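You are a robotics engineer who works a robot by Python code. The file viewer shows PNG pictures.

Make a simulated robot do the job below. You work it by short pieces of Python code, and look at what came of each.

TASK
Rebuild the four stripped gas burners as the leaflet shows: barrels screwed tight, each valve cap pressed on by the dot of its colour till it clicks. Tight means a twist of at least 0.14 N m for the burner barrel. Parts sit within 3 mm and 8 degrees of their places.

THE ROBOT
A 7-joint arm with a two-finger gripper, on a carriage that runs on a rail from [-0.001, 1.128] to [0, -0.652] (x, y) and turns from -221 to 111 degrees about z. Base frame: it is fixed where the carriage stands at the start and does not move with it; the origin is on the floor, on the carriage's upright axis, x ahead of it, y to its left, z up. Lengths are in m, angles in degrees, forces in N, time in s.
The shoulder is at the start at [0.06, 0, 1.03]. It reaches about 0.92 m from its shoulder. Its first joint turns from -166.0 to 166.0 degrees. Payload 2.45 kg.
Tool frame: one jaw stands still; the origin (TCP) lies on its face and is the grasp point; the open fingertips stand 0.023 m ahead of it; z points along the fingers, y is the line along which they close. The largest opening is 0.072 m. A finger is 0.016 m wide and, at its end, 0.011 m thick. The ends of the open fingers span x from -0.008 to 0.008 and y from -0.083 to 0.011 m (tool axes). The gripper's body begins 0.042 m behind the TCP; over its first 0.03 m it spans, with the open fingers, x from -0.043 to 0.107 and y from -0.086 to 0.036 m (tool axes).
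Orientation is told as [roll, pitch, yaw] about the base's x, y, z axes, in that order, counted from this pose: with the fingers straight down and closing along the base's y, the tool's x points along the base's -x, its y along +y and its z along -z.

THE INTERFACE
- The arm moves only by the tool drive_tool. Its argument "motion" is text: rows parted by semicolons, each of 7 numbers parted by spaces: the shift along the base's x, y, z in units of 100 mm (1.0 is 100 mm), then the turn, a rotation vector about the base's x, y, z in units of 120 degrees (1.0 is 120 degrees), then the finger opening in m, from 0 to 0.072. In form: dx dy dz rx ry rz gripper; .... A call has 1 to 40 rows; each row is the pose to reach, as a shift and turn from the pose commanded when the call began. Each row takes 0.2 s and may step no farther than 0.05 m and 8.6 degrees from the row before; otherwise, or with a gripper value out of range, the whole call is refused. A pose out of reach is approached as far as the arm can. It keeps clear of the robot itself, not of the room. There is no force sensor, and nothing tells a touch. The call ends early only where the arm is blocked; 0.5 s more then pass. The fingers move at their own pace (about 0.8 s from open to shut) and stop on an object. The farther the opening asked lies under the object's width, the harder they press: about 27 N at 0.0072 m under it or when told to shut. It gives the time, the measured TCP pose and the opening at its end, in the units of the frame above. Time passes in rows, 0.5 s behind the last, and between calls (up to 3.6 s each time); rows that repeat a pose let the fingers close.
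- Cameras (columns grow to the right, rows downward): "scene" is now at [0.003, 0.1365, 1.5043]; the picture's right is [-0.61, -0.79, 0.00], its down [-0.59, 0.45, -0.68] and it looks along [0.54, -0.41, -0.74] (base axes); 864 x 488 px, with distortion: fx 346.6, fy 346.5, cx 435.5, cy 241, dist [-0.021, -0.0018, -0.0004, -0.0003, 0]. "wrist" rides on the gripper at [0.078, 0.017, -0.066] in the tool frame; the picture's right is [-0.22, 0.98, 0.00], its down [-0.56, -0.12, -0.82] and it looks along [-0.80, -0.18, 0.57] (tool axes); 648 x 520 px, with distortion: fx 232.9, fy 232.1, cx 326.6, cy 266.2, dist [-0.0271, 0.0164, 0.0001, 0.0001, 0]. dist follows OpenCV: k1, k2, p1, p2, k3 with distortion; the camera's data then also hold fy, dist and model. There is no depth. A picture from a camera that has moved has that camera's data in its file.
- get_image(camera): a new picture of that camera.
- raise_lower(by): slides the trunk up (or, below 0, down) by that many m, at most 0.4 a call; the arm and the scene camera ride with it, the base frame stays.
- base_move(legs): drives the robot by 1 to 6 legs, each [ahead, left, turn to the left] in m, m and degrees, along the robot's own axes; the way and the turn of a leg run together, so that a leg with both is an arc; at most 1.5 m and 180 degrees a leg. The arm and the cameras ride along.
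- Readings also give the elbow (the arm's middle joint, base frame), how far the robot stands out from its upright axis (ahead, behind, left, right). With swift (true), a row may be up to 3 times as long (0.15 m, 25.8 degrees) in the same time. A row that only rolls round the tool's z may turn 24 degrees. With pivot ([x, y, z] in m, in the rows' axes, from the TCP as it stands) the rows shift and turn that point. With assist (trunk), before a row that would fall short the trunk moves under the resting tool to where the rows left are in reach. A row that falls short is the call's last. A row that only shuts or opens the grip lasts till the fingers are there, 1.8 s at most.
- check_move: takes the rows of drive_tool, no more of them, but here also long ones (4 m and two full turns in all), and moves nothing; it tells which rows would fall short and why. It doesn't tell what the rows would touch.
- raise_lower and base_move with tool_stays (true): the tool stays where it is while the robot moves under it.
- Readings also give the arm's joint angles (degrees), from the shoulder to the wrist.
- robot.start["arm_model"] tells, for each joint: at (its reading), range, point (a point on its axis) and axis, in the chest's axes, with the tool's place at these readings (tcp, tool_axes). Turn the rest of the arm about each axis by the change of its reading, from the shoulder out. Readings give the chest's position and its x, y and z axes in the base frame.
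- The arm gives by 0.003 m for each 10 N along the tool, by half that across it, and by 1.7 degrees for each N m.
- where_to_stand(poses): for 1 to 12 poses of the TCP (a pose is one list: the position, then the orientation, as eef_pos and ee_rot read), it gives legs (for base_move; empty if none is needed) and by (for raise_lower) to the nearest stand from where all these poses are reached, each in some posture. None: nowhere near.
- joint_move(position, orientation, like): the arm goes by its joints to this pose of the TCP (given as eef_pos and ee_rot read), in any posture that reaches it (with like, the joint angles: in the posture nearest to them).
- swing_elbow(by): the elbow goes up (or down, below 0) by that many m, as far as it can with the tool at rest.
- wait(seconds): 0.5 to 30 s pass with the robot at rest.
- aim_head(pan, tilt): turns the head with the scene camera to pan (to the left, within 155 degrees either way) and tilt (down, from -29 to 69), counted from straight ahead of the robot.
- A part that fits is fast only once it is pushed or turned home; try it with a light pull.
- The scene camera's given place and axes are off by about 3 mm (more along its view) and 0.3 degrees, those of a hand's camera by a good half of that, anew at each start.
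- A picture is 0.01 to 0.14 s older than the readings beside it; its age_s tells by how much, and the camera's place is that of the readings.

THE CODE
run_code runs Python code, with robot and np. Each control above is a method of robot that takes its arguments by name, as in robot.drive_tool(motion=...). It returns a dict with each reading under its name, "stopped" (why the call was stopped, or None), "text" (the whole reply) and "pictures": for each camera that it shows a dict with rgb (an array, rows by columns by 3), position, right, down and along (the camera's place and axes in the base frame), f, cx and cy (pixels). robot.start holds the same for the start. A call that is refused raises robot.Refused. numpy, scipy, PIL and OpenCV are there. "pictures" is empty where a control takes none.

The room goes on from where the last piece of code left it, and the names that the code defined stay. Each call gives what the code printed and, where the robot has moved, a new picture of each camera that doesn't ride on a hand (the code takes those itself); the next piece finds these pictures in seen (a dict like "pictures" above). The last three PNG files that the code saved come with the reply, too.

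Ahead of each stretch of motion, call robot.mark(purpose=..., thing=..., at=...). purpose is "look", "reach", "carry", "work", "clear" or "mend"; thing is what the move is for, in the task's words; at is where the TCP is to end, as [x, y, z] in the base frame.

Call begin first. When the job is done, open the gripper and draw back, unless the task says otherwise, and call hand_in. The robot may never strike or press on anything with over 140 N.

Request:
begin()

```text
The code runs in /workdir/runs/start0.
t: 0.0
eef_pos: [0.0616, -0.4116, 1.1122]
ee_rot: [-0.1, 0.0, 0.0]
finger_gap: 0.0724
joint angles: [94.3, 10.4, 5.2, 109.5, -20.6, 70.8, -108.2]
elbow: [0.0571, -0.1092, 1.4215]
trunk travel left (down, up): [-0.513, 0.077]
robot x, y, heading: [-0.0012, 0.0006, -0.1]
stands out: [0.218, 0.228, 1.338, 0.862]
chest position: [-0.0002, 0.0006, 1.0307]
chest axes: [[1.0, 0.0, 0.0], [0.0, 1.0, 0.0], [0.0, 0.0, 1.0]]
head pan, tilt: [-37.4, 47.5]
at 0 s; pictures: scene
```

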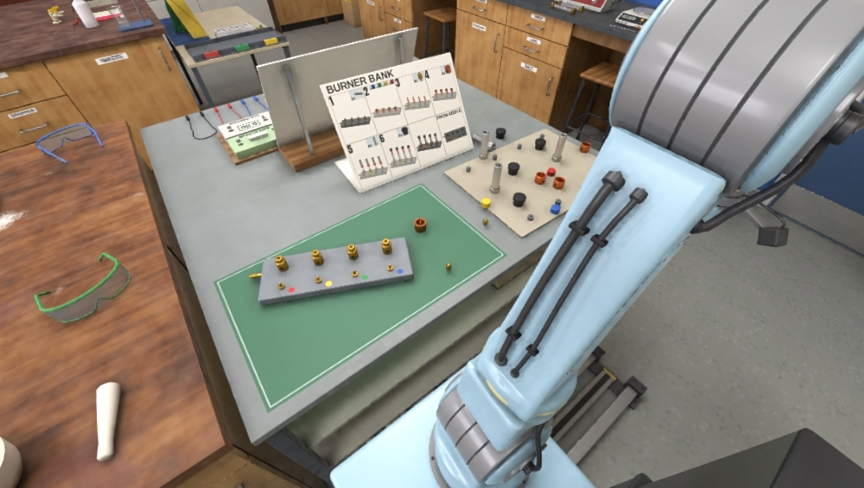

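```python
import cv2, json
from PIL import Image
print(robot.start.keys())
print(robot.start['text'])
print(robot.start['arm_model'])
p=robot.get_image(camera='scene')
print(p.keys()); 
sc=p['pictures']['scene']
print({k:v for k,v in sc.items() if k!='rgb'})
w=robot.get_image(camera='wrist')['pictures']['wrist']
print({k:v for k,v in w.items() if k!='rgb'})
def crop(pic,x0,y0,x1,y1,s,name):
    im=pic['rgb'] if isinstance(pic,dict) else pic
    c=cv2.resize(np.ascontiguousarray(im[y0:y1,x0:x1]),None,fx=s,fy=s,interpolation=cv2.INTER_CUBIC)
    Image.fromarray(c).save(name)
crop(sc,310,45,490,200,6,'a.png')
crop(sc,400,110,620,280,5,'b.png')
Image.fromarray(w['rgb']).save('w.png')
```

```text
dict_keys(['stopped', 'text', 't', 'eef_pos', 'ee_rot', 'finger_gap', 'joint angles', 'elbow', 'trunk travel left (down, up)', 'robot x, y, heading', 'stands out', 'chest position', 'chest axes', 'head pan, tilt', 'pictures', 'arm_model'])
t: 0.0
eef_pos: [0.0616, -0.4116, 1.1122]
ee_rot: [-0.1, 0.0, 0.0]
finger_gap: 0.0724
joint angles: [94.3, 10.4, 5.2, 109.5, -20.6, 70.8, -108.2]
elbow: [0.0571, -0.1092, 1.4215]
trunk travel left (down, up): [-0.513, 0.077]
robot x, y, heading: [-0.0012, 0.0006, -0.1]
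stands out: [0.218, 0.228, 1.338, 0.862]
chest position: [-0.0002, 0.0006, 1.0307]
chest axes: [[1.0, 0.0, 0.0], [0.0, 1.0, 0.0], [0.0, 0.0, 1.0]]
head pan, tilt: [-37.4, 47.5]
{'at': [94.31, 10.36, 5.17, 109.5, -20.62, 70.76, -108.23], 'range': [[-164.0, 164.0], [-84.0, 118.0], [-147.0, 147.0], [2.0, 147.0], [-164.0, 164.0], [-164.0, 164.0], [-172.0, 172.0]], 'point': [[0.06, 0.0, -0.1684], [0.06, 0.0, 0.0], [0.0584, -0.0218, 0.1198], [0.0551, -0.1104, 0.3924], [0.0569, -0.2195, 0.374], [0.0613, -0.4106, 0.2645], [0.0613, -0.4106, 0.1945]], 'axis': [[0.0, 0.0, -1.0], [0.9972, -0.0751, 0.0], [-0.0135, -0.1794, 0.9837], [0.9998, 0.0136, 0.0162], [0.0198, -0.8674, -0.4972], [0.8224, -0.2712, -0.5001], [0.0, -0.0001, -1.0]], 'slides': [False, False, False, False, False, False, False], 'tcp': [0.0613, -0.4106, 0.0829], 'tool_axes': [[-1.0, 0.0003, 0.0], [0.0003, 1.0, -0.0001], [0.0, -0.0001, -1.0]]}
dict_keys(['stopped', 'text', 'taken', 'pictures'])
{'position': array([0.003 , 0.1365, 1.5043]), 'right': array([-0.6069, -0.7948,  0.    ]), 'down': array([-0.5857,  0.4473, -0.6759]), 'along': array([ 0.5372, -0.4102, -0.737 ]), 'f': 346.6, 'cx': 435.5, 'cy': 241.0, 'fy': 346.5, 'dist': array([-0.021 , -0.0018, -0.0004, -0.0003,  0.    ]), 'model': 'radial', 'age_s': 0.112}
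{'position': array([-0.0146, -0.393 ,  1.1785]), 'right': array([0.2158, 0.9765, 0.001 ]), 'down': array([ 0.5585, -0.1244,  0.8201]), 'along': array([ 0.8009, -0.1764, -0.5722]), 'f': 232.9, 'cx': 326.6, 'cy': 266.2, 'fy': 232.1, 'dist': array([-0.0271,  0.0164,  0.0001,  0.0001,  0.    ]), 'model': 'radial', 'age_s': 0.114}
at 0 s; pictures: a.png, b.png, w.png
```

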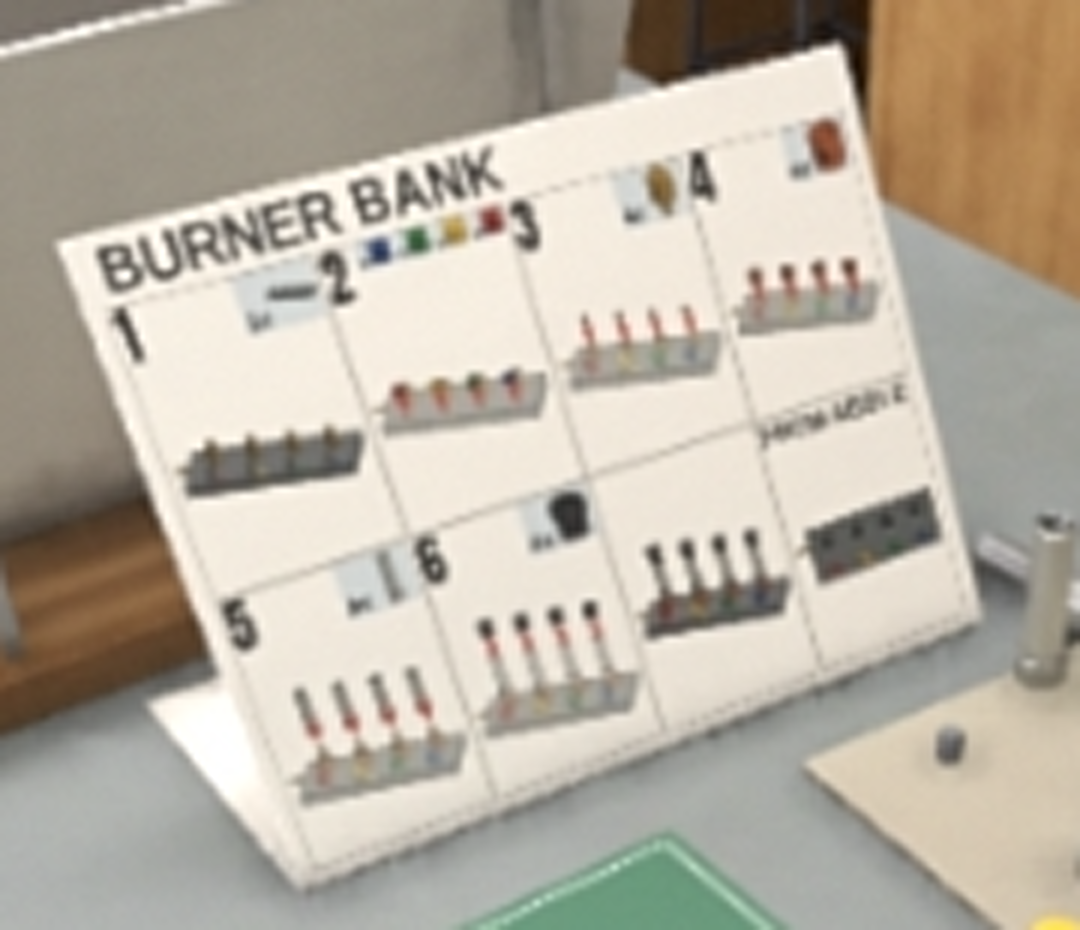

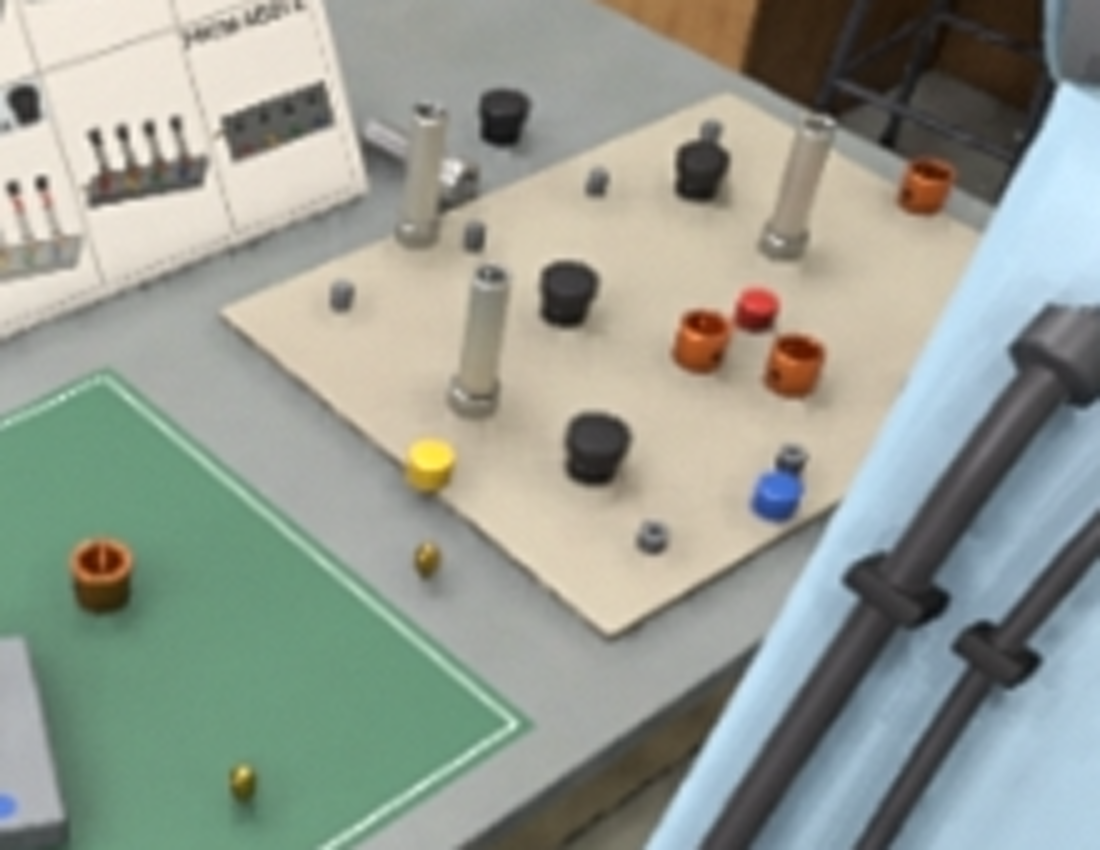

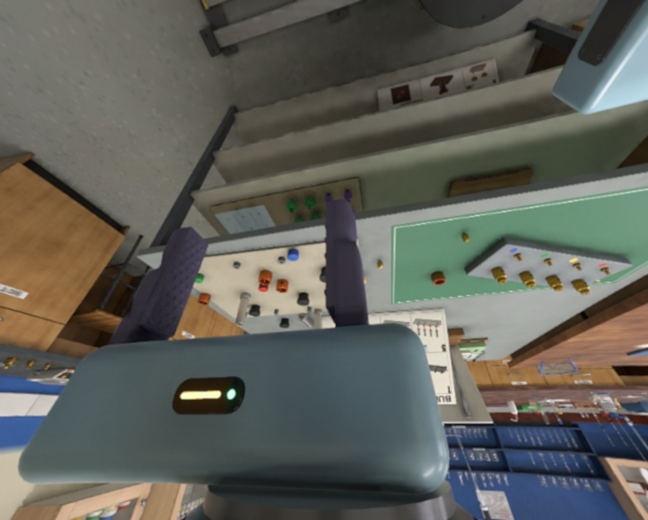

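```python
from scipy.spatial.transform import Rotation as Rot
from scipy.optimize import least_squares
def Kof(p): return np.array([[p['f'],0,p['cx']],[0,p['fy'],p['cy']],[0,0,1.]])
def Rof(p):
    R=np.array([p['right'],p['down'],p['along']],float); U,_,V=np.linalg.svd(R); return U@V
def ray(p,u,v):
    x=cv2.undistortPointsIter(np.array([[[u,v]]],float),Kof(p),np.array(p['dist'],float),None,None,(3,50,1e-9))[0,0]
    d=Rof(p).T@np.array([x[0],x[1],1.]); return np.array(p['position'],float),d/np.linalg.norm(d)
def onz(p,u,v,z):
    o,d=ray(p,u,v); return o+d*(z-o[2])/d[2]
def proj(p,X):
    X=np.atleast_2d(np.array(X,float)); c=(X-p['position'])@Rof(p).T
    return cv2.projectPoints(c,np.zeros(3),np.zeros(3),Kof(p),np.array(p['dist'],float))[0][:,0,:].squeeze()
def tri(obs):
    A=np.zeros((3,3));b=np.zeros(3)
    for p,u,v in obs:
        o,d=ray(p,u,v);M=np.eye(3)-np.outer(d,d);A+=M;b+=M@o
    X=np.linalg.solve(A,b)
    return X,[np.round(proj(p,X)-[u,v],1) for p,u,v in obs]
np.set_printoptions(precision=4,suppress=True,linewidth=160)
sc0,w0=sc,w
print(tri([(sc,503.3,254.5),(w,395,227)]))
print(tri([(sc,421,185.5),(w,394,301)]))
print(tri([(sc,420,224),(w,437,278)]))
print(tri([(sc,448.5,266.5),(w,465,237)]))
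print(tri([(sc,555,209),(w,293,255)]))
crop(sc,230,200,470,330,5,'a.png')
wr=np.ascontiguousarray(w['rgb'][::-1,::-1])
crop(wr,0,160,330,330,4,'b.png')
crop(wr,280,160,520,330,5,'w.png')
```

```text
(array([ 0.3409, -0.3323,  0.8511]), [array([0. , 0.2]), array([-0.1,  0.3])])
(array([ 0.6846, -0.3289,  0.8493]), [array([-0.1,  0.6]), array([-0.2,  0.6])])
(array([ 0.543 , -0.2245,  0.8624]), [array([-0. ,  0.3]), array([-0.1,  0.3])])
(array([ 0.3868, -0.1951,  0.8632]), [array([0. , 0.1]), array([-0. ,  0.1])])
(array([ 0.3646, -0.5518,  0.8657]), [array([ 0. , -0.1]), array([ 0.1, -0.2])])
at 0 s; pictures: a.png, b.png, w.png
```

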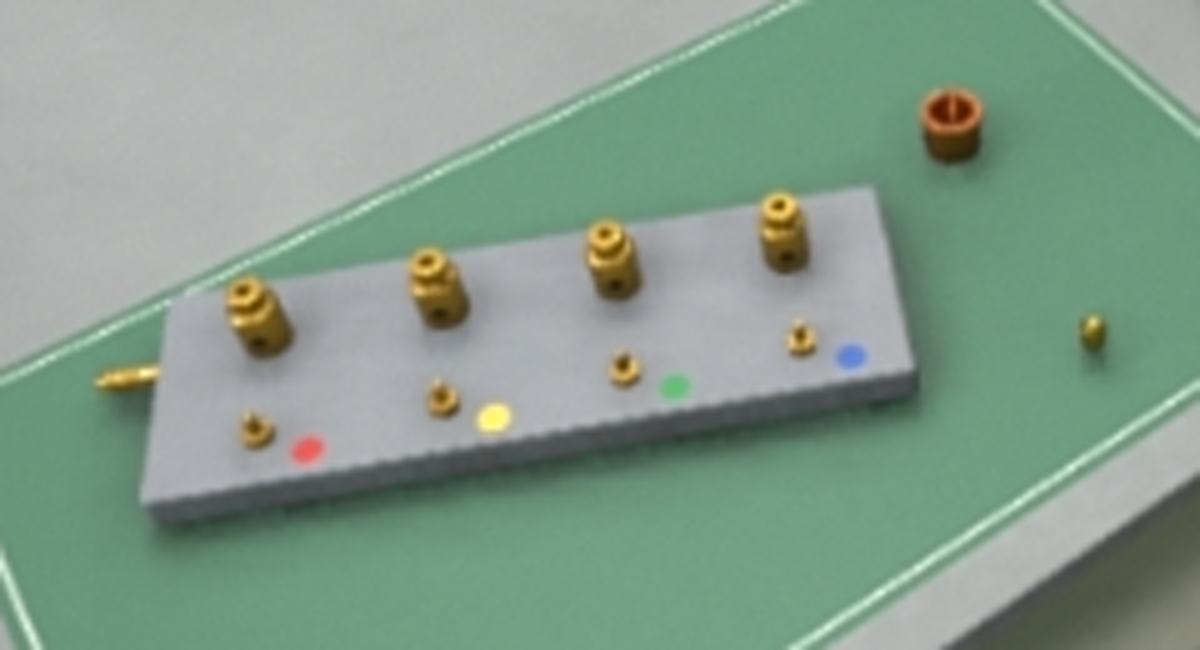

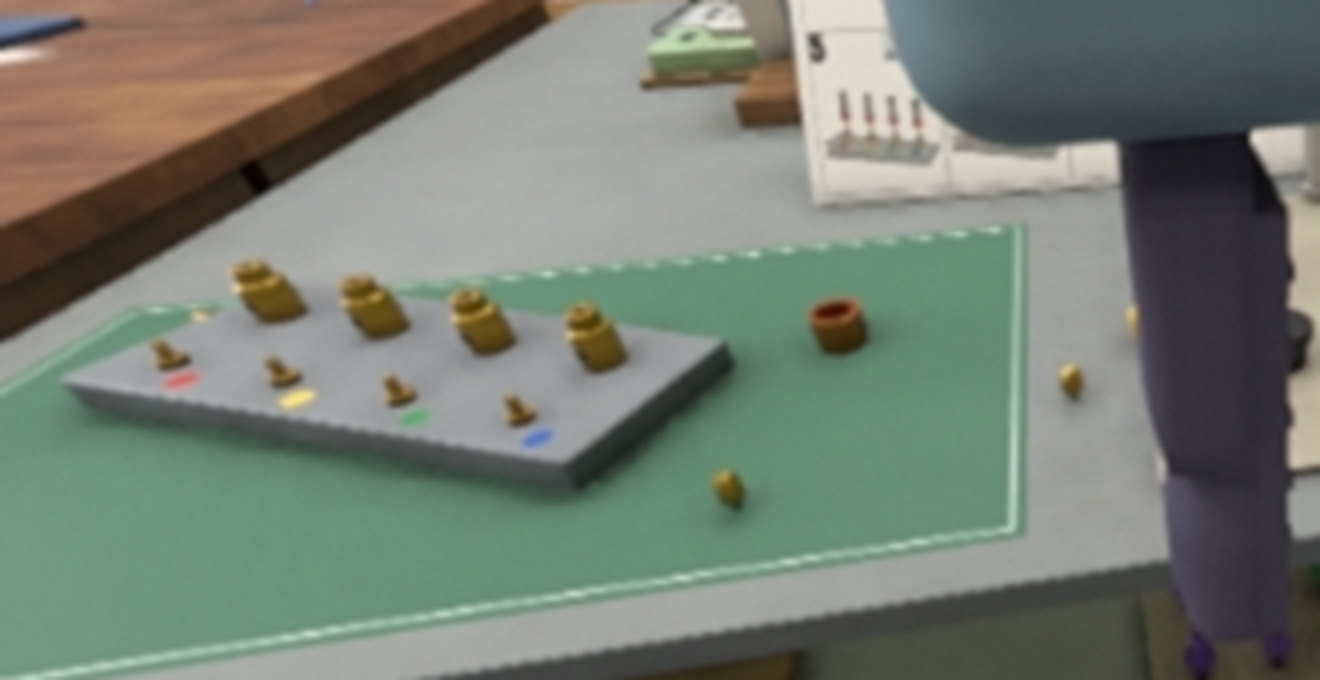

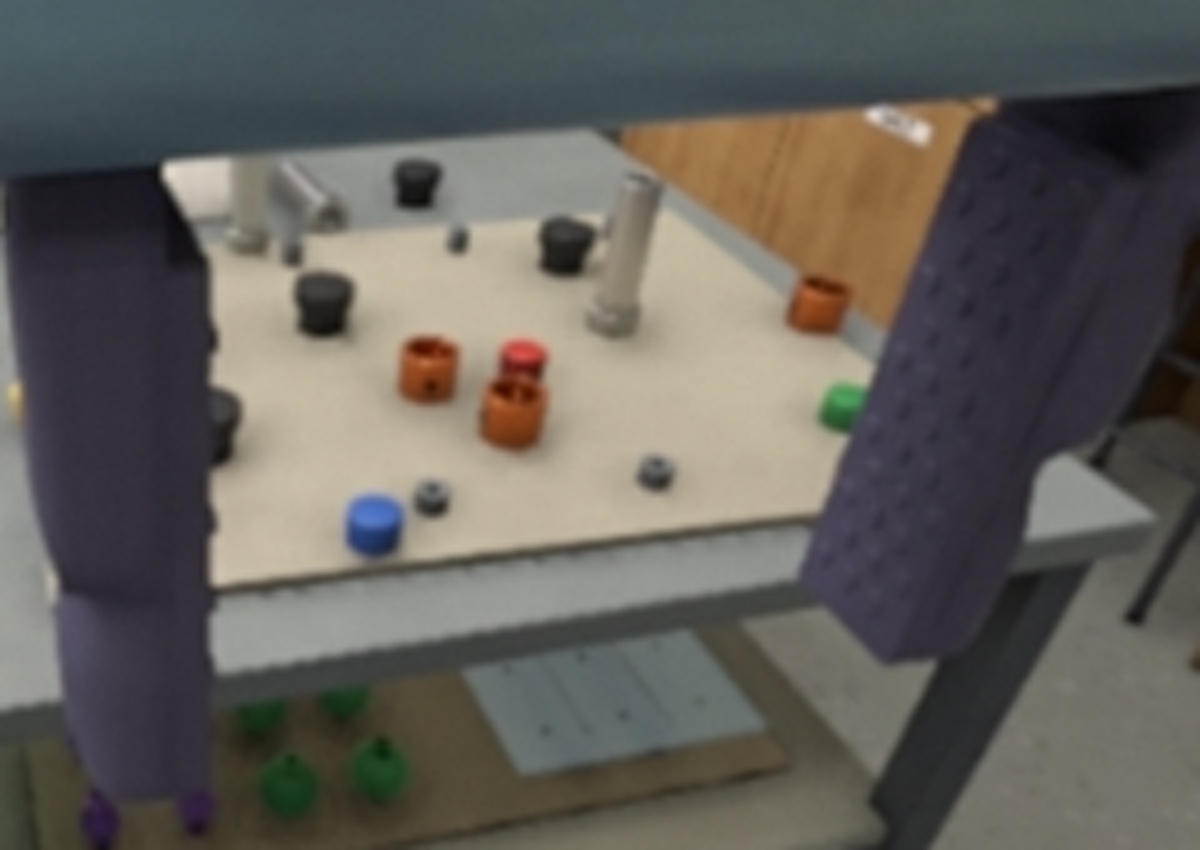

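```python
crop(sc,130,60,620,450,2.6,'a.png')
crop(wr,0,100,648,360,2.4,'b.png')
ZT=0.85
def S(u,v,z=ZT): return onz(sc,u,v,z)
def B(u,v): return 400+u/5-0.4,110+v/5-0.4
for n,(u,v,z) in dict(yellow=(430,455,.866),red=(757,300,.866),blue=(778,485,.866),b1=(472,400,.85),b2=(416,235,.85),b3=(783,245,.85),b4a=(375,130,.858),b4b=(460,178,.86),
   h1=(597,432,.875),h2=(569,277,.875),h3=(702,157,.875),h4=(504,102,.875),c1=(702,324,.87),c2=(797,350,.87),c3=(929,171,.87),c4=(102,556,.87),j1=(427,558,.86),j2=(243,782,.86),
   g1=(341,296,.856),g2=(474,236,.856),g3=(597,181,.856),g4=(711,132,.856),n1=(652,537,.855),n2=(791,459,.855)).items():
    print(n,S(*B(u,v),z))
for n,(u,v) in dict(l1=(360,192),l2=(473,149),t1=(254,444),t2=(142,130),m1=(445,173),m2=(522,237),m3=(546,129)).items(): print(n,S(u,v))
def A(u,v): return 230+u/5-0.4,200+v/5-0.4
def Wf(u,v): return 647-(u/4-0.375),519-(160+v/4-0.375)
for n,a,b in [('red',(308,449),(181,381)),('yel',(494,418),(297,399)),('grn',(675,386),(413,417)),('blu',(851,356),(537,439)),('p1',(243,291),(247,266)),('p2',(427,261),(355,281)),('p3',(604,234),(465,293)),('p4',(779,205),(581,309)),('s1',(253,416),(162,343)),('s4',(800,325),(513,398))]:
    print(n,tri([(sc,*A(*a)),(w,*Wf(*b))]))
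```

```text
yellow [ 0.5051 -0.4235  0.866 ]
red [ 0.4896 -0.6847  0.866 ]
blue [ 0.3702 -0.5593  0.866 ]
b1 [ 0.5391 -0.4914  0.85  ]
b2 [ 0.6859 -0.5817  0.85  ]
b3 [ 0.5313 -0.7669  0.85  ]
b4a [ 0.7906 -0.6381  0.858 ]
b4b [ 0.7074 -0.6406  0.86  ]
h1 [ 0.4557 -0.5035  0.875 ]
h2 [ 0.5689 -0.5987  0.875 ]
h3 [ 0.6112 -0.7707  0.875 ]
h4 [ 0.743  -0.7146  0.875 ]
c1 [ 0.4907 -0.6337  0.87  ]
c2 [ 0.4393 -0.6593  0.87  ]
c3 [ 0.5119 -0.8877  0.87  ]
c4 [ 0.5472 -0.2279  0.87  ]
j1 [ 0.4495 -0.3703  0.86  ]
j2 [ 0.3906 -0.1973  0.86  ]
g1 [ 0.6586 -0.4918  0.856 ]
g2 [ 0.6558 -0.6046  0.856 ]
g3 [ 0.6526 -0.7173  0.856 ]
g4 [ 0.6477 -0.8285  0.856 ]
n1 [ 0.3907 -0.4829  0.855 ]
n2 [ 0.3864 -0.5947  0.855 ]
l1 [ 0.7707 -0.1698  0.85  ]
l2 [ 0.7394 -0.5859  0.85  ]
t1 [0.2967 0.2961 0.85  ]
t2 [1.588  0.3004 0.85  ]
m1 [ 0.6912 -0.4264  0.85  ]
m2 [ 0.355  -0.4145  0.85  ]
m3 [ 0.6767 -0.8873  0.85  ]
red (array([0.5389, 0.1251, 0.8747]), [array([0. , 0.2]), array([-0.1,  0.2])])
yel (array([0.5053, 0.0524, 0.8742]), [array([0. , 0.1]), array([-0. ,  0.1])])
grn (array([ 0.4709, -0.0201,  0.8755]), [array([0. , 0.1]), array([-0.1,  0.1])])
blu (array([ 0.4373, -0.0926,  0.8745]), [array([0. , 0.3]), array([-0.1,  0.3])])
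p1 (array([0.6093, 0.1162, 0.9101]), [array([-0. , -0.1]), array([ 0. , -0.1])])
p2 (array([0.5754, 0.0431, 0.9098]), [array([0. , 0.1]), array([-0. ,  0.1])])
p3 (array([ 0.5418, -0.0291,  0.9105]), [array([-0. , -0.3]), array([ 0.1, -0.3])])
p4 (array([ 0.5079, -0.1023,  0.9104]), [array([-0. , -0.1]), array([ 0. , -0.1])])
s1 (array([0.5584, 0.1377, 0.8893]), [array([-0. , -0.1]), array([ 0. , -0.1])])
s4 (array([ 0.457 , -0.0792,  0.8886]), [array([0. , 0.1]), array([-0. ,  0.1])])
at 0 s; pictures: a.png, b.png
```

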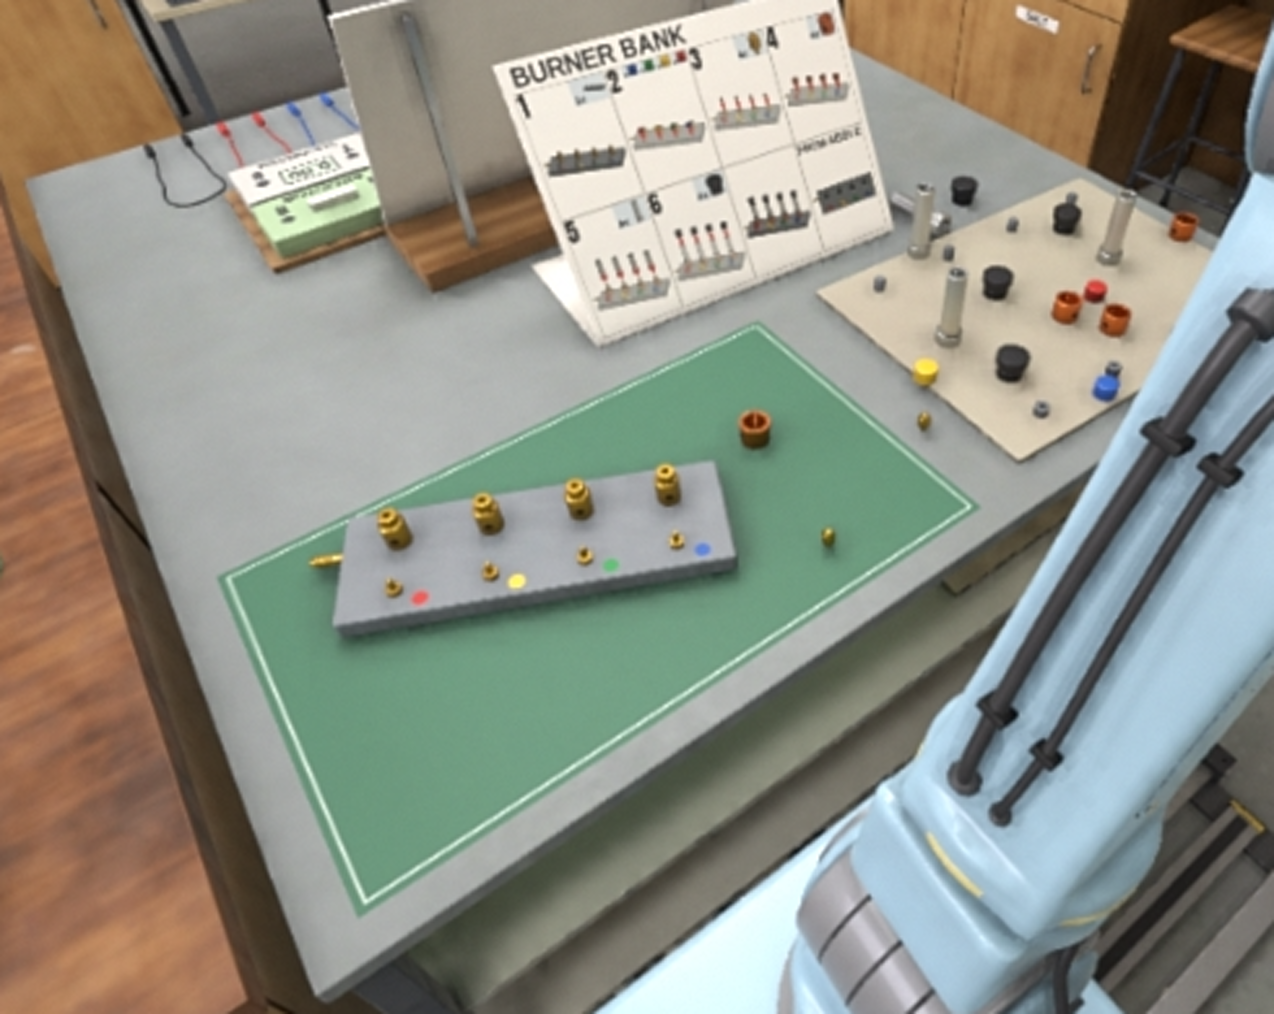

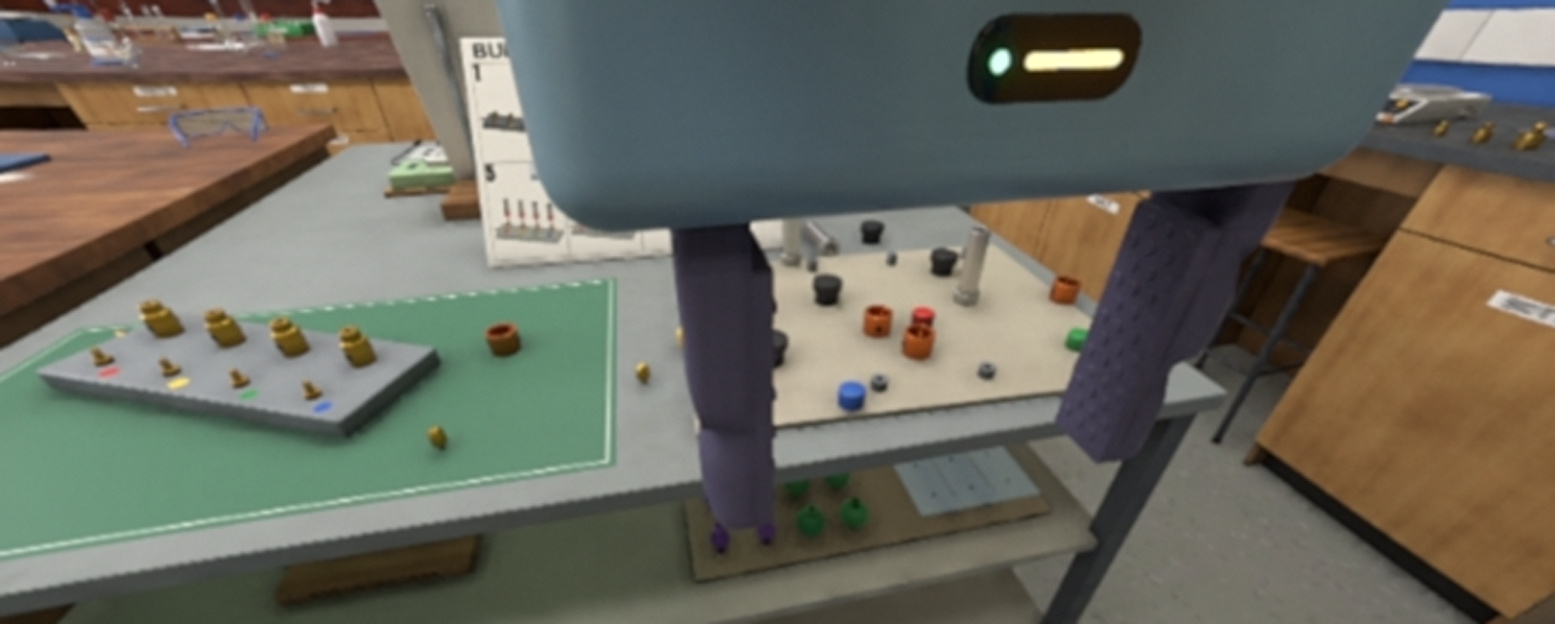

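```python
robot.mark(purpose='reach',thing='valve caps (stand between the parts and the burner bank)',at=[0.06,-0.71,1.11])
r=robot.base_move(legs=[[0,-0.3,0]])
print(r['text'])
sc1=robot.get_image(camera='scene')['pictures']['scene']
w1=robot.get_image(camera='wrist')['pictures']['wrist']
crop(sc1,330,110,650,330,4,'a.png')
crop(np.ascontiguousarray(w1['rgb'][::-1,::-1]),0,130,480,340,3,'b.png')
```

```text
t: 2.2
eef_pos: [0.0609, -0.709, 1.1131]
ee_rot: [-0.1, 0.0, 0.1]
finger_gap: 0.0724
joint angles: [94.3, 10.4, 5.2, 109.5, -20.6, 70.8, -108.2]
elbow: [0.0555, -0.4065, 1.4228]
trunk travel left (down, up): [-0.513, 0.077]
robot x, y, heading: [-0.0036, -0.2991, -0.0]
stands out: [0.218, 0.228, 1.637, 0.563]
chest position: [0.0004, -0.2981, 1.0301]
chest axes: [[1.0, 0.0017, 0.0], [-0.0017, 1.0, -0.0002], [0.0, 0.0002, 1.0]]
head pan, tilt: [-37.4, 47.5]
at 2 s; pictures: scene, a.png, b.png
```

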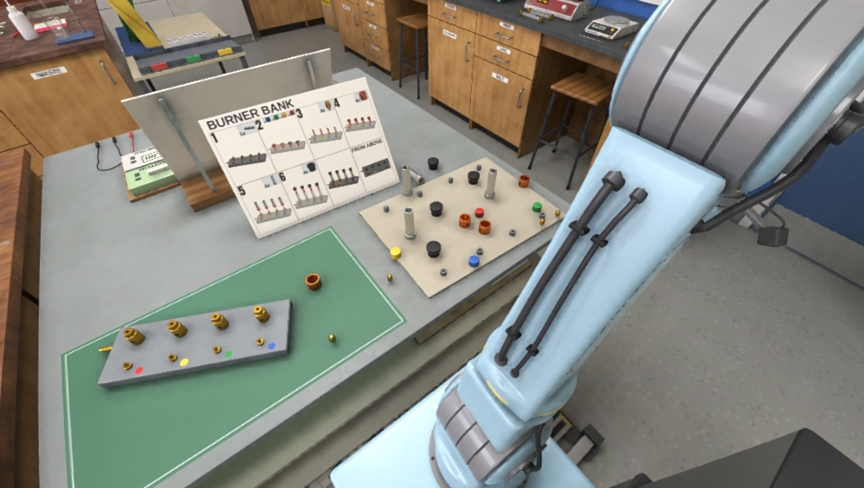

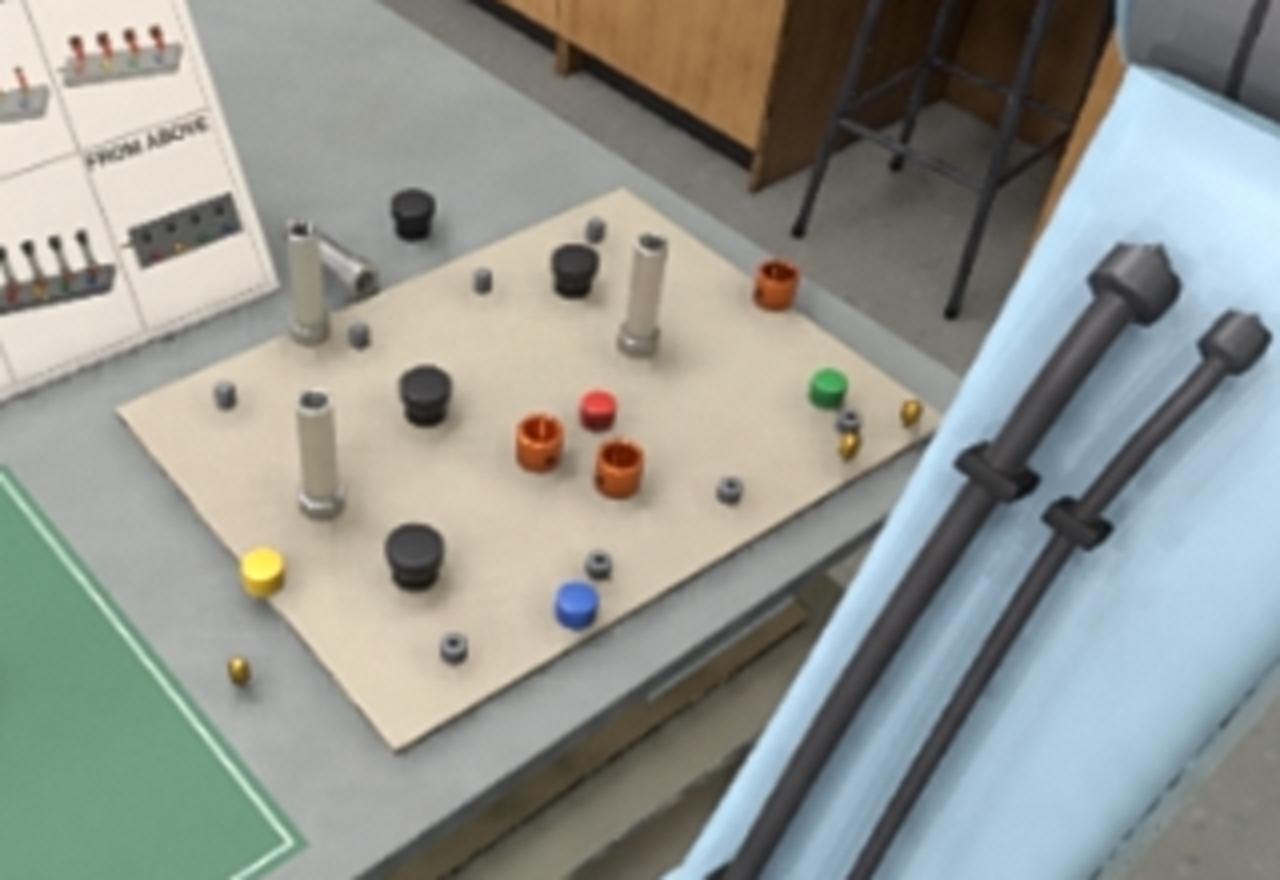

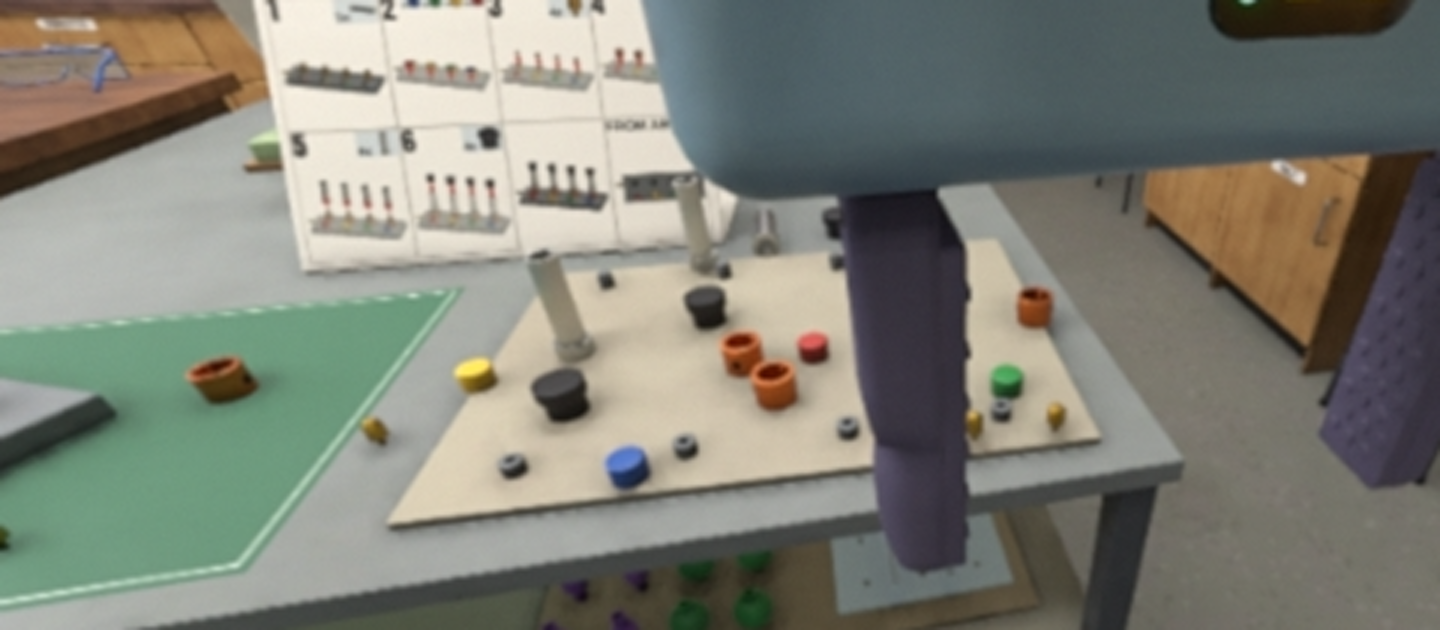

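```python
for p in (sc0,sc1,w0,w1): print(p['position'],p['right'],p['down'],p['along'])
print(r['pictures'].keys())
def A1(u,v): return 330+u/4-0.375,110+v/4-0.375
def W1(u,v): return 647-(u/3-1/3),519-(130+v/3-1/3)
P={}
for n,a,b,c in [('yellow',(262,564),(474,369),(430,456)),('blue',(577,597),(626,461),(778,486)),('red',(598,404),(813,342),(757,302)),('green',(828,381),(1007,375),None),
  ('j1',(238,670),(374,430),(427,558)),('j3',(849,444),(974,422),None),('j4',(911,411),(1056,414),None),
  ('c1',(540,429),(742,342),(702,324)),('c2',(620,453),(773,371),(797,350)),('c3',(777,272),(1035,295),(929,171)),
  ('h1',(415,541),(559,381),(597,432)),('h2',(426,381),(705,296),(569,277)),('h3',(575,258),None,(702,157)),('h4',(413,202),None,(504,102)),
  ('b1',(314,400),(543,257),(490,274)),('b2',(301,229),(685,181),(429,110)),('b3',(651,242),None,(818,124)),('b4',(366,285),(767,246),(463,181)),
  ('n1',(454,643),(512,461),(652,532)),('n4',(848,417),(1001,407),None)]:
    obs=[(sc1,*A1(*a))]
    if b: obs.append((w1,*W1(*b)))
    if c: obs.append((sc0,*B(*c)))
    X,e=tri(obs);P[n]=X;print(n,X,e)
crop(sc1,195,75,405,240,6,'a.png')
crop(sc1,90,260,350,400,5,'b.png')
```

```text
[0.003  0.1365 1.5043] [-0.6069 -0.7948  0.    ] [-0.5857  0.4473 -0.6759] [ 0.5372 -0.4102 -0.737 ]
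[ 0.0029 -0.1622  1.5043] [-0.6055 -0.7958  0.0001] [-0.5865  0.4462 -0.676 ] [ 0.5379 -0.4094 -0.7369]
[-0.0146 -0.393   1.1785] [0.2158 0.9765 0.001 ] [ 0.5585 -0.1244  0.8201] [ 0.8009 -0.1764 -0.5722]
[-0.0142 -0.6908  1.1785] [ 0.2164  0.9763 -0.0012] [ 0.5609 -0.1233  0.8186] [ 0.7991 -0.1778 -0.5743]
dict_keys([])
yellow [ 0.4987 -0.417   0.871 ] [array([0. , 0.2]), array([-0.2,  0.8]), array([0.1, 0.6])]
blue [ 0.364  -0.5509  0.8709] [array([-0.1,  0.3]), array([-0.4,  1.6]), array([0.3, 0.9])]
red [ 0.4837 -0.6765  0.8692] [array([-0.,  0.]), array([-0.2,  0.7]), array([-0. ,  0.6])]
green [ 0.4059 -0.82    0.8669] [array([-0.1,  0.3]), array([-0.1,  0.3])]
j1 [ 0.4453 -0.366   0.8629] [array([0.2, 0.2]), array([-0.3,  1.2]), array([-0. ,  0.8])]
j3 [ 0.3542 -0.7816  0.8685] [array([-0. ,  0.4]), array([-0.2,  0.5])]
j4 [ 0.3508 -0.8407  0.8679] [array([-0. ,  0.3]), array([-0.1,  0.3])]
c1 [ 0.4819 -0.6217  0.8783] [array([-0.3,  0.1]), array([-0.3,  0.9]), array([0.2, 0.6])]
c2 [ 0.4315 -0.6462  0.8802] [array([-0.2,  0.4]), array([-0.3,  0.7]), array([0.1, 0.2])]
c3 [ 0.5043 -0.8724  0.878 ] [array([ 0.1, -0.1]), array([-0.1,  0.4]), array([-0.1,  0.4])]
h1 [ 0.4483 -0.4943  0.8833] [array([-0.2,  0.4]), array([-0.4,  0.9]), array([0.2, 0.4])]
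h2 [ 0.5602 -0.5881  0.8823] [array([-0.1,  0.3]), array([-0.3,  0.9]), array([0. , 0.6])]
h3 [ 0.6044 -0.761   0.8814] [array([-0.1, -0.1]), array([0.1, 0.1])]
h4 [ 0.7426 -0.7145  0.8747] [array([-0.1, -0.2]), array([0.1, 0.1])]
b1 [ 0.5319 -0.4822  0.9446] [array([-0.1,  0.1]), array([-0.3,  1. ]), array([0.1, 0.8])]
b2 [ 0.6791 -0.5726  0.9453] [array([0.2, 0.1]), array([-0.1,  0.7]), array([-0.2,  0.6])]
b3 [ 0.5198 -0.7465  0.9509] [array([-0. , -0.1]), array([0. , 0.1])]
b4 [ 0.6985 -0.636   0.8601] [array([-0.3, -0.9]), array([0. , 0.1]), array([0.3, 1. ])]
n1 [ 0.3846 -0.4743  0.8658] [array([-0.2,  0.1]), array([-0.4,  1. ]), array([0.3, 0.6])]
n4 [ 0.3755 -0.8074  0.8617] [array([-0.1,  0.6]), array([-0.2,  0.6])]
at 2 s; pictures: a.png, b.png
```

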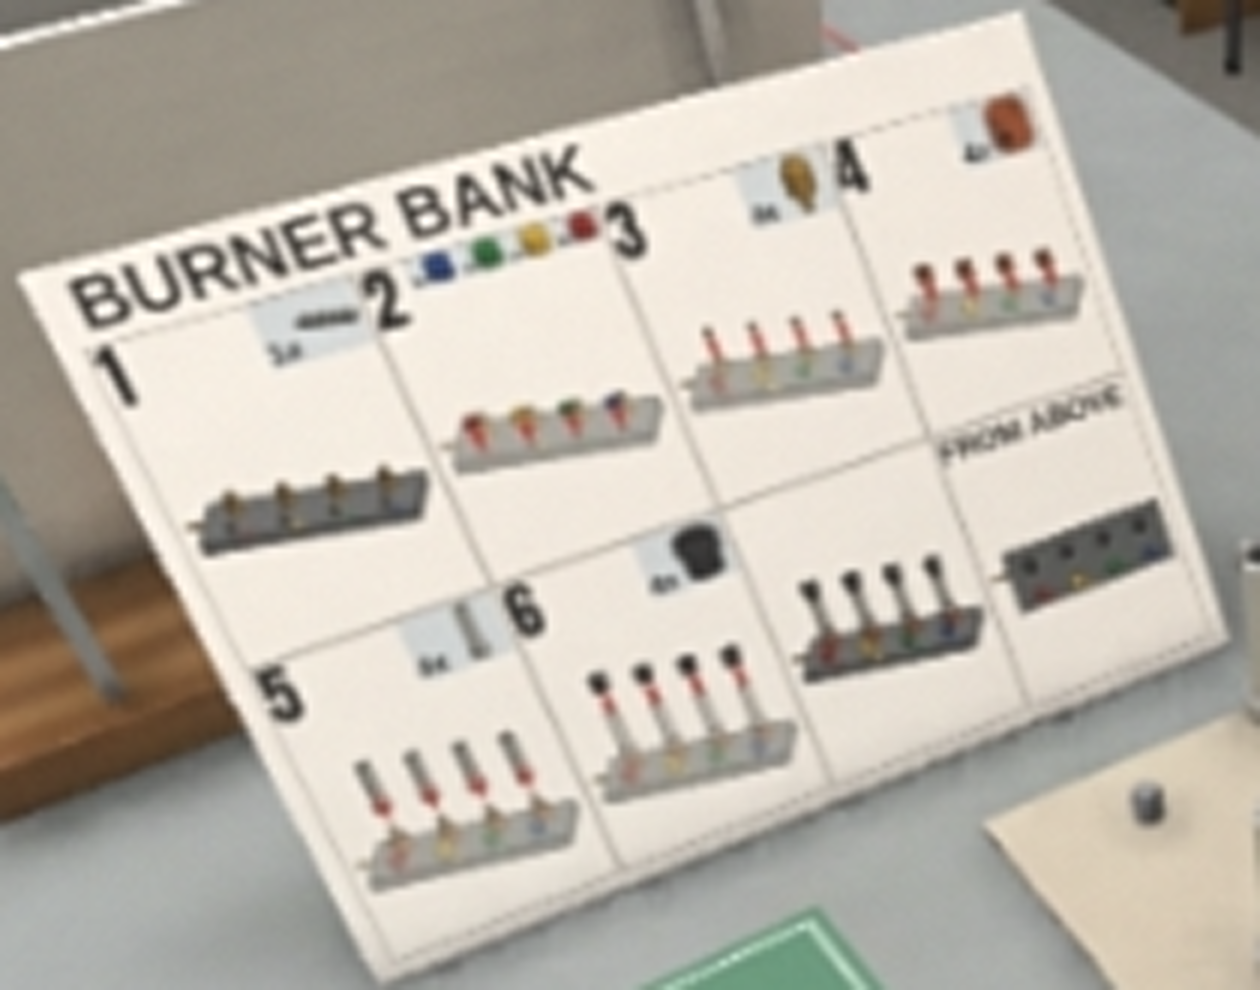

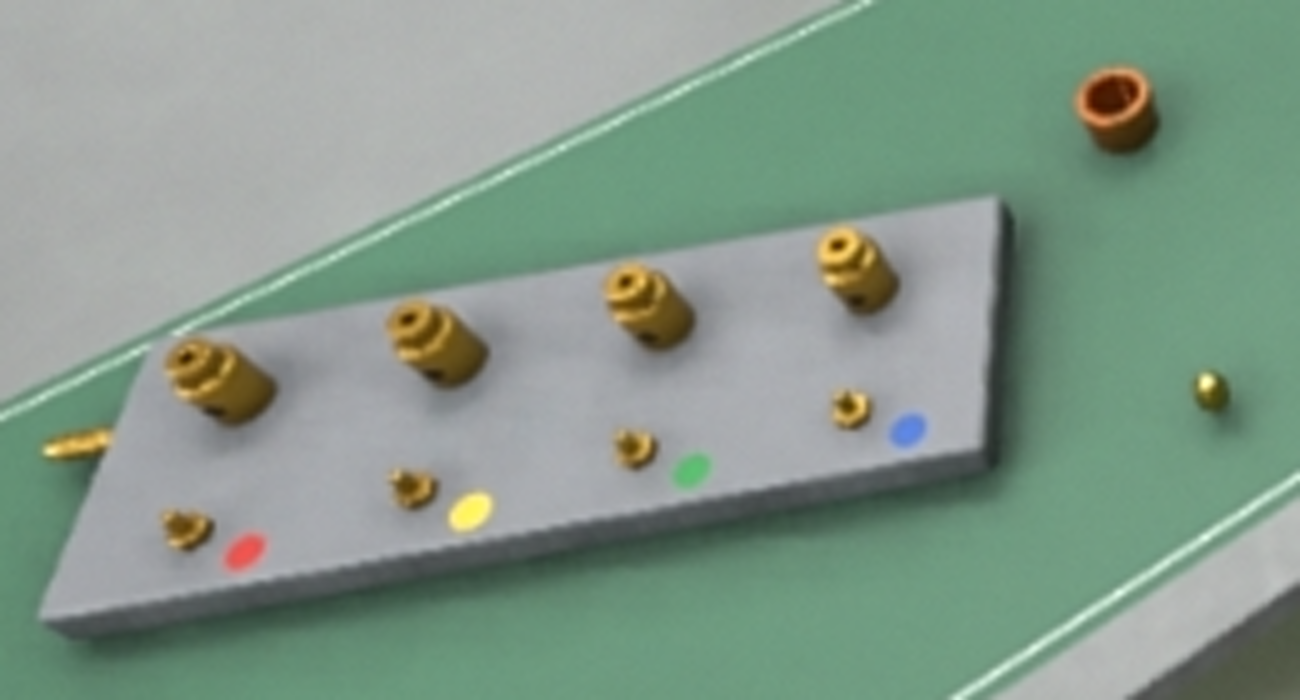

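```python
R0=np.diag([-1.,1,-1])
def Rtool(rpy): return Rot.from_euler('xyz',rpy,degrees=True).as_matrix()@R0
def incam(w,r):
    Rt=Rtool(r['ee_rot']); 
    return Rt.T@(w['position']-np.array(r['eef_pos'])), Rof(w)@Rt
for ww,rr in ((w0,robot.start),(w1,r)):
    print(*incam(ww,rr),sep='\n')
print(r['eef_pos'],r['ee_rot'],type(r['eef_pos']))
t0,Rc0=incam(w0,robot.start);t1,Rc1=incam(w1,r)
TC=dict(position=np.array([0.078,0.017,-0.066]),right=(Rc0[0]+Rc1[0])/2,down=(Rc0[1]+Rc1[1])/2,along=(Rc0[2]+Rc1[2])/2,f=w0['f'],fy=w0['fy'],cx=w0['cx'],cy=w0['cy'],dist=w0['dist'])
def view(pic,cx,cy,hw,hh,s,name=None,pts=(),lines=(),flip=False,gamma=1.0,grid=0):
    x0=int(round(cx-hw));y0=int(round(cy-hh))
    im=pic['rgb']
    M=np.array([[s,0,-x0*s+(s-1)/2],[0,s,-y0*s+(s-1)/2]],float)
    W,H=int(2*hw*s),int(2*hh*s)
    if flip: M=np.array([[-1,0],[0,-1]])@M+np.array([[0,0,W-1],[0,0,H-1]])
    c=cv2.warpAffine(np.ascontiguousarray(im),M,(W,H),flags=cv2.INTER_CUBIC)
    if gamma!=1: c=(255*(c/255.)**gamma).astype(np.uint8)
    T=lambda q:(np.atleast_2d(q)@M[:,:2].T+M[:,2])
    for l in lines:
        col=(0,255,255)
        if isinstance(l,tuple): l,col=l
        cv2.polylines(c,[np.round(T(l)*16).astype(np.int32)],False,col,1,cv2.LINE_AA,4)
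    for q in pts:
        a=T(q)[0]; cv2.drawMarker(c,(int(round(a[0])),int(round(a[1]))),(255,0,255),cv2.MARKER_CROSS,9,1)
    if grid:
        for u in range((x0//grid+1)*grid,x0+int(2*hw),grid):
            a=T([u,0])[0]; cv2.line(c,(int(a[0]),0),(int(a[0]),8),(255,255,0),1); cv2.putText(c,str(u),(int(a[0])-12,20),0,0.4,(255,255,0),1)
        for v in range((y0//grid+1)*grid,y0+int(2*hh),grid):
            a=T([0,v])[0]; cv2.line(c,(0,int(a[1])),(8,int(a[1])),(255,255,0),1); cv2.putText(c,str(v),(10,int(a[1])+4),0,0.4,(255,255,0),1)
    if name: Image.fromarray(c).save(name)
    view.M=M
    return c
def finger_lines(cam,gap):
    L=[]
    for y0,y1 in((0,0.011),(-gap,-gap-0.011)):
        L.append(proj(cam,[[.008,y0,-.02],[.008,y0,.023],[-.008,y0,.023],[-.008,y0,-.02]]))
        L.append(proj(cam,[[.008,y0,.023],[.008,y1,.023],[.008,y1,-.02]]))
    return L
view(w1,250,265,135,85,5,'a.png',lines=finger_lines(TC,0.0724),pts=[proj(TC,[0,0,0])],flip=True,gamma=0.7,grid=20)
```

```text
[ 0.0762  0.0185 -0.0663]
[[-0.2158  0.9764 -0.0028]
 [-0.5585 -0.1258 -0.8199]
 [-0.8009 -0.1754  0.5725]]
[ 0.0751  0.0182 -0.0654]
[[-0.2181  0.9759 -0.0005]
 [-0.5607 -0.1257 -0.8184]
 [-0.7988 -0.1782  0.5746]]
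[0.0609, -0.709, 1.1131] [-0.1, 0.0, 0.1] <class 'list'>
at 2 s; pictures: a.png
```

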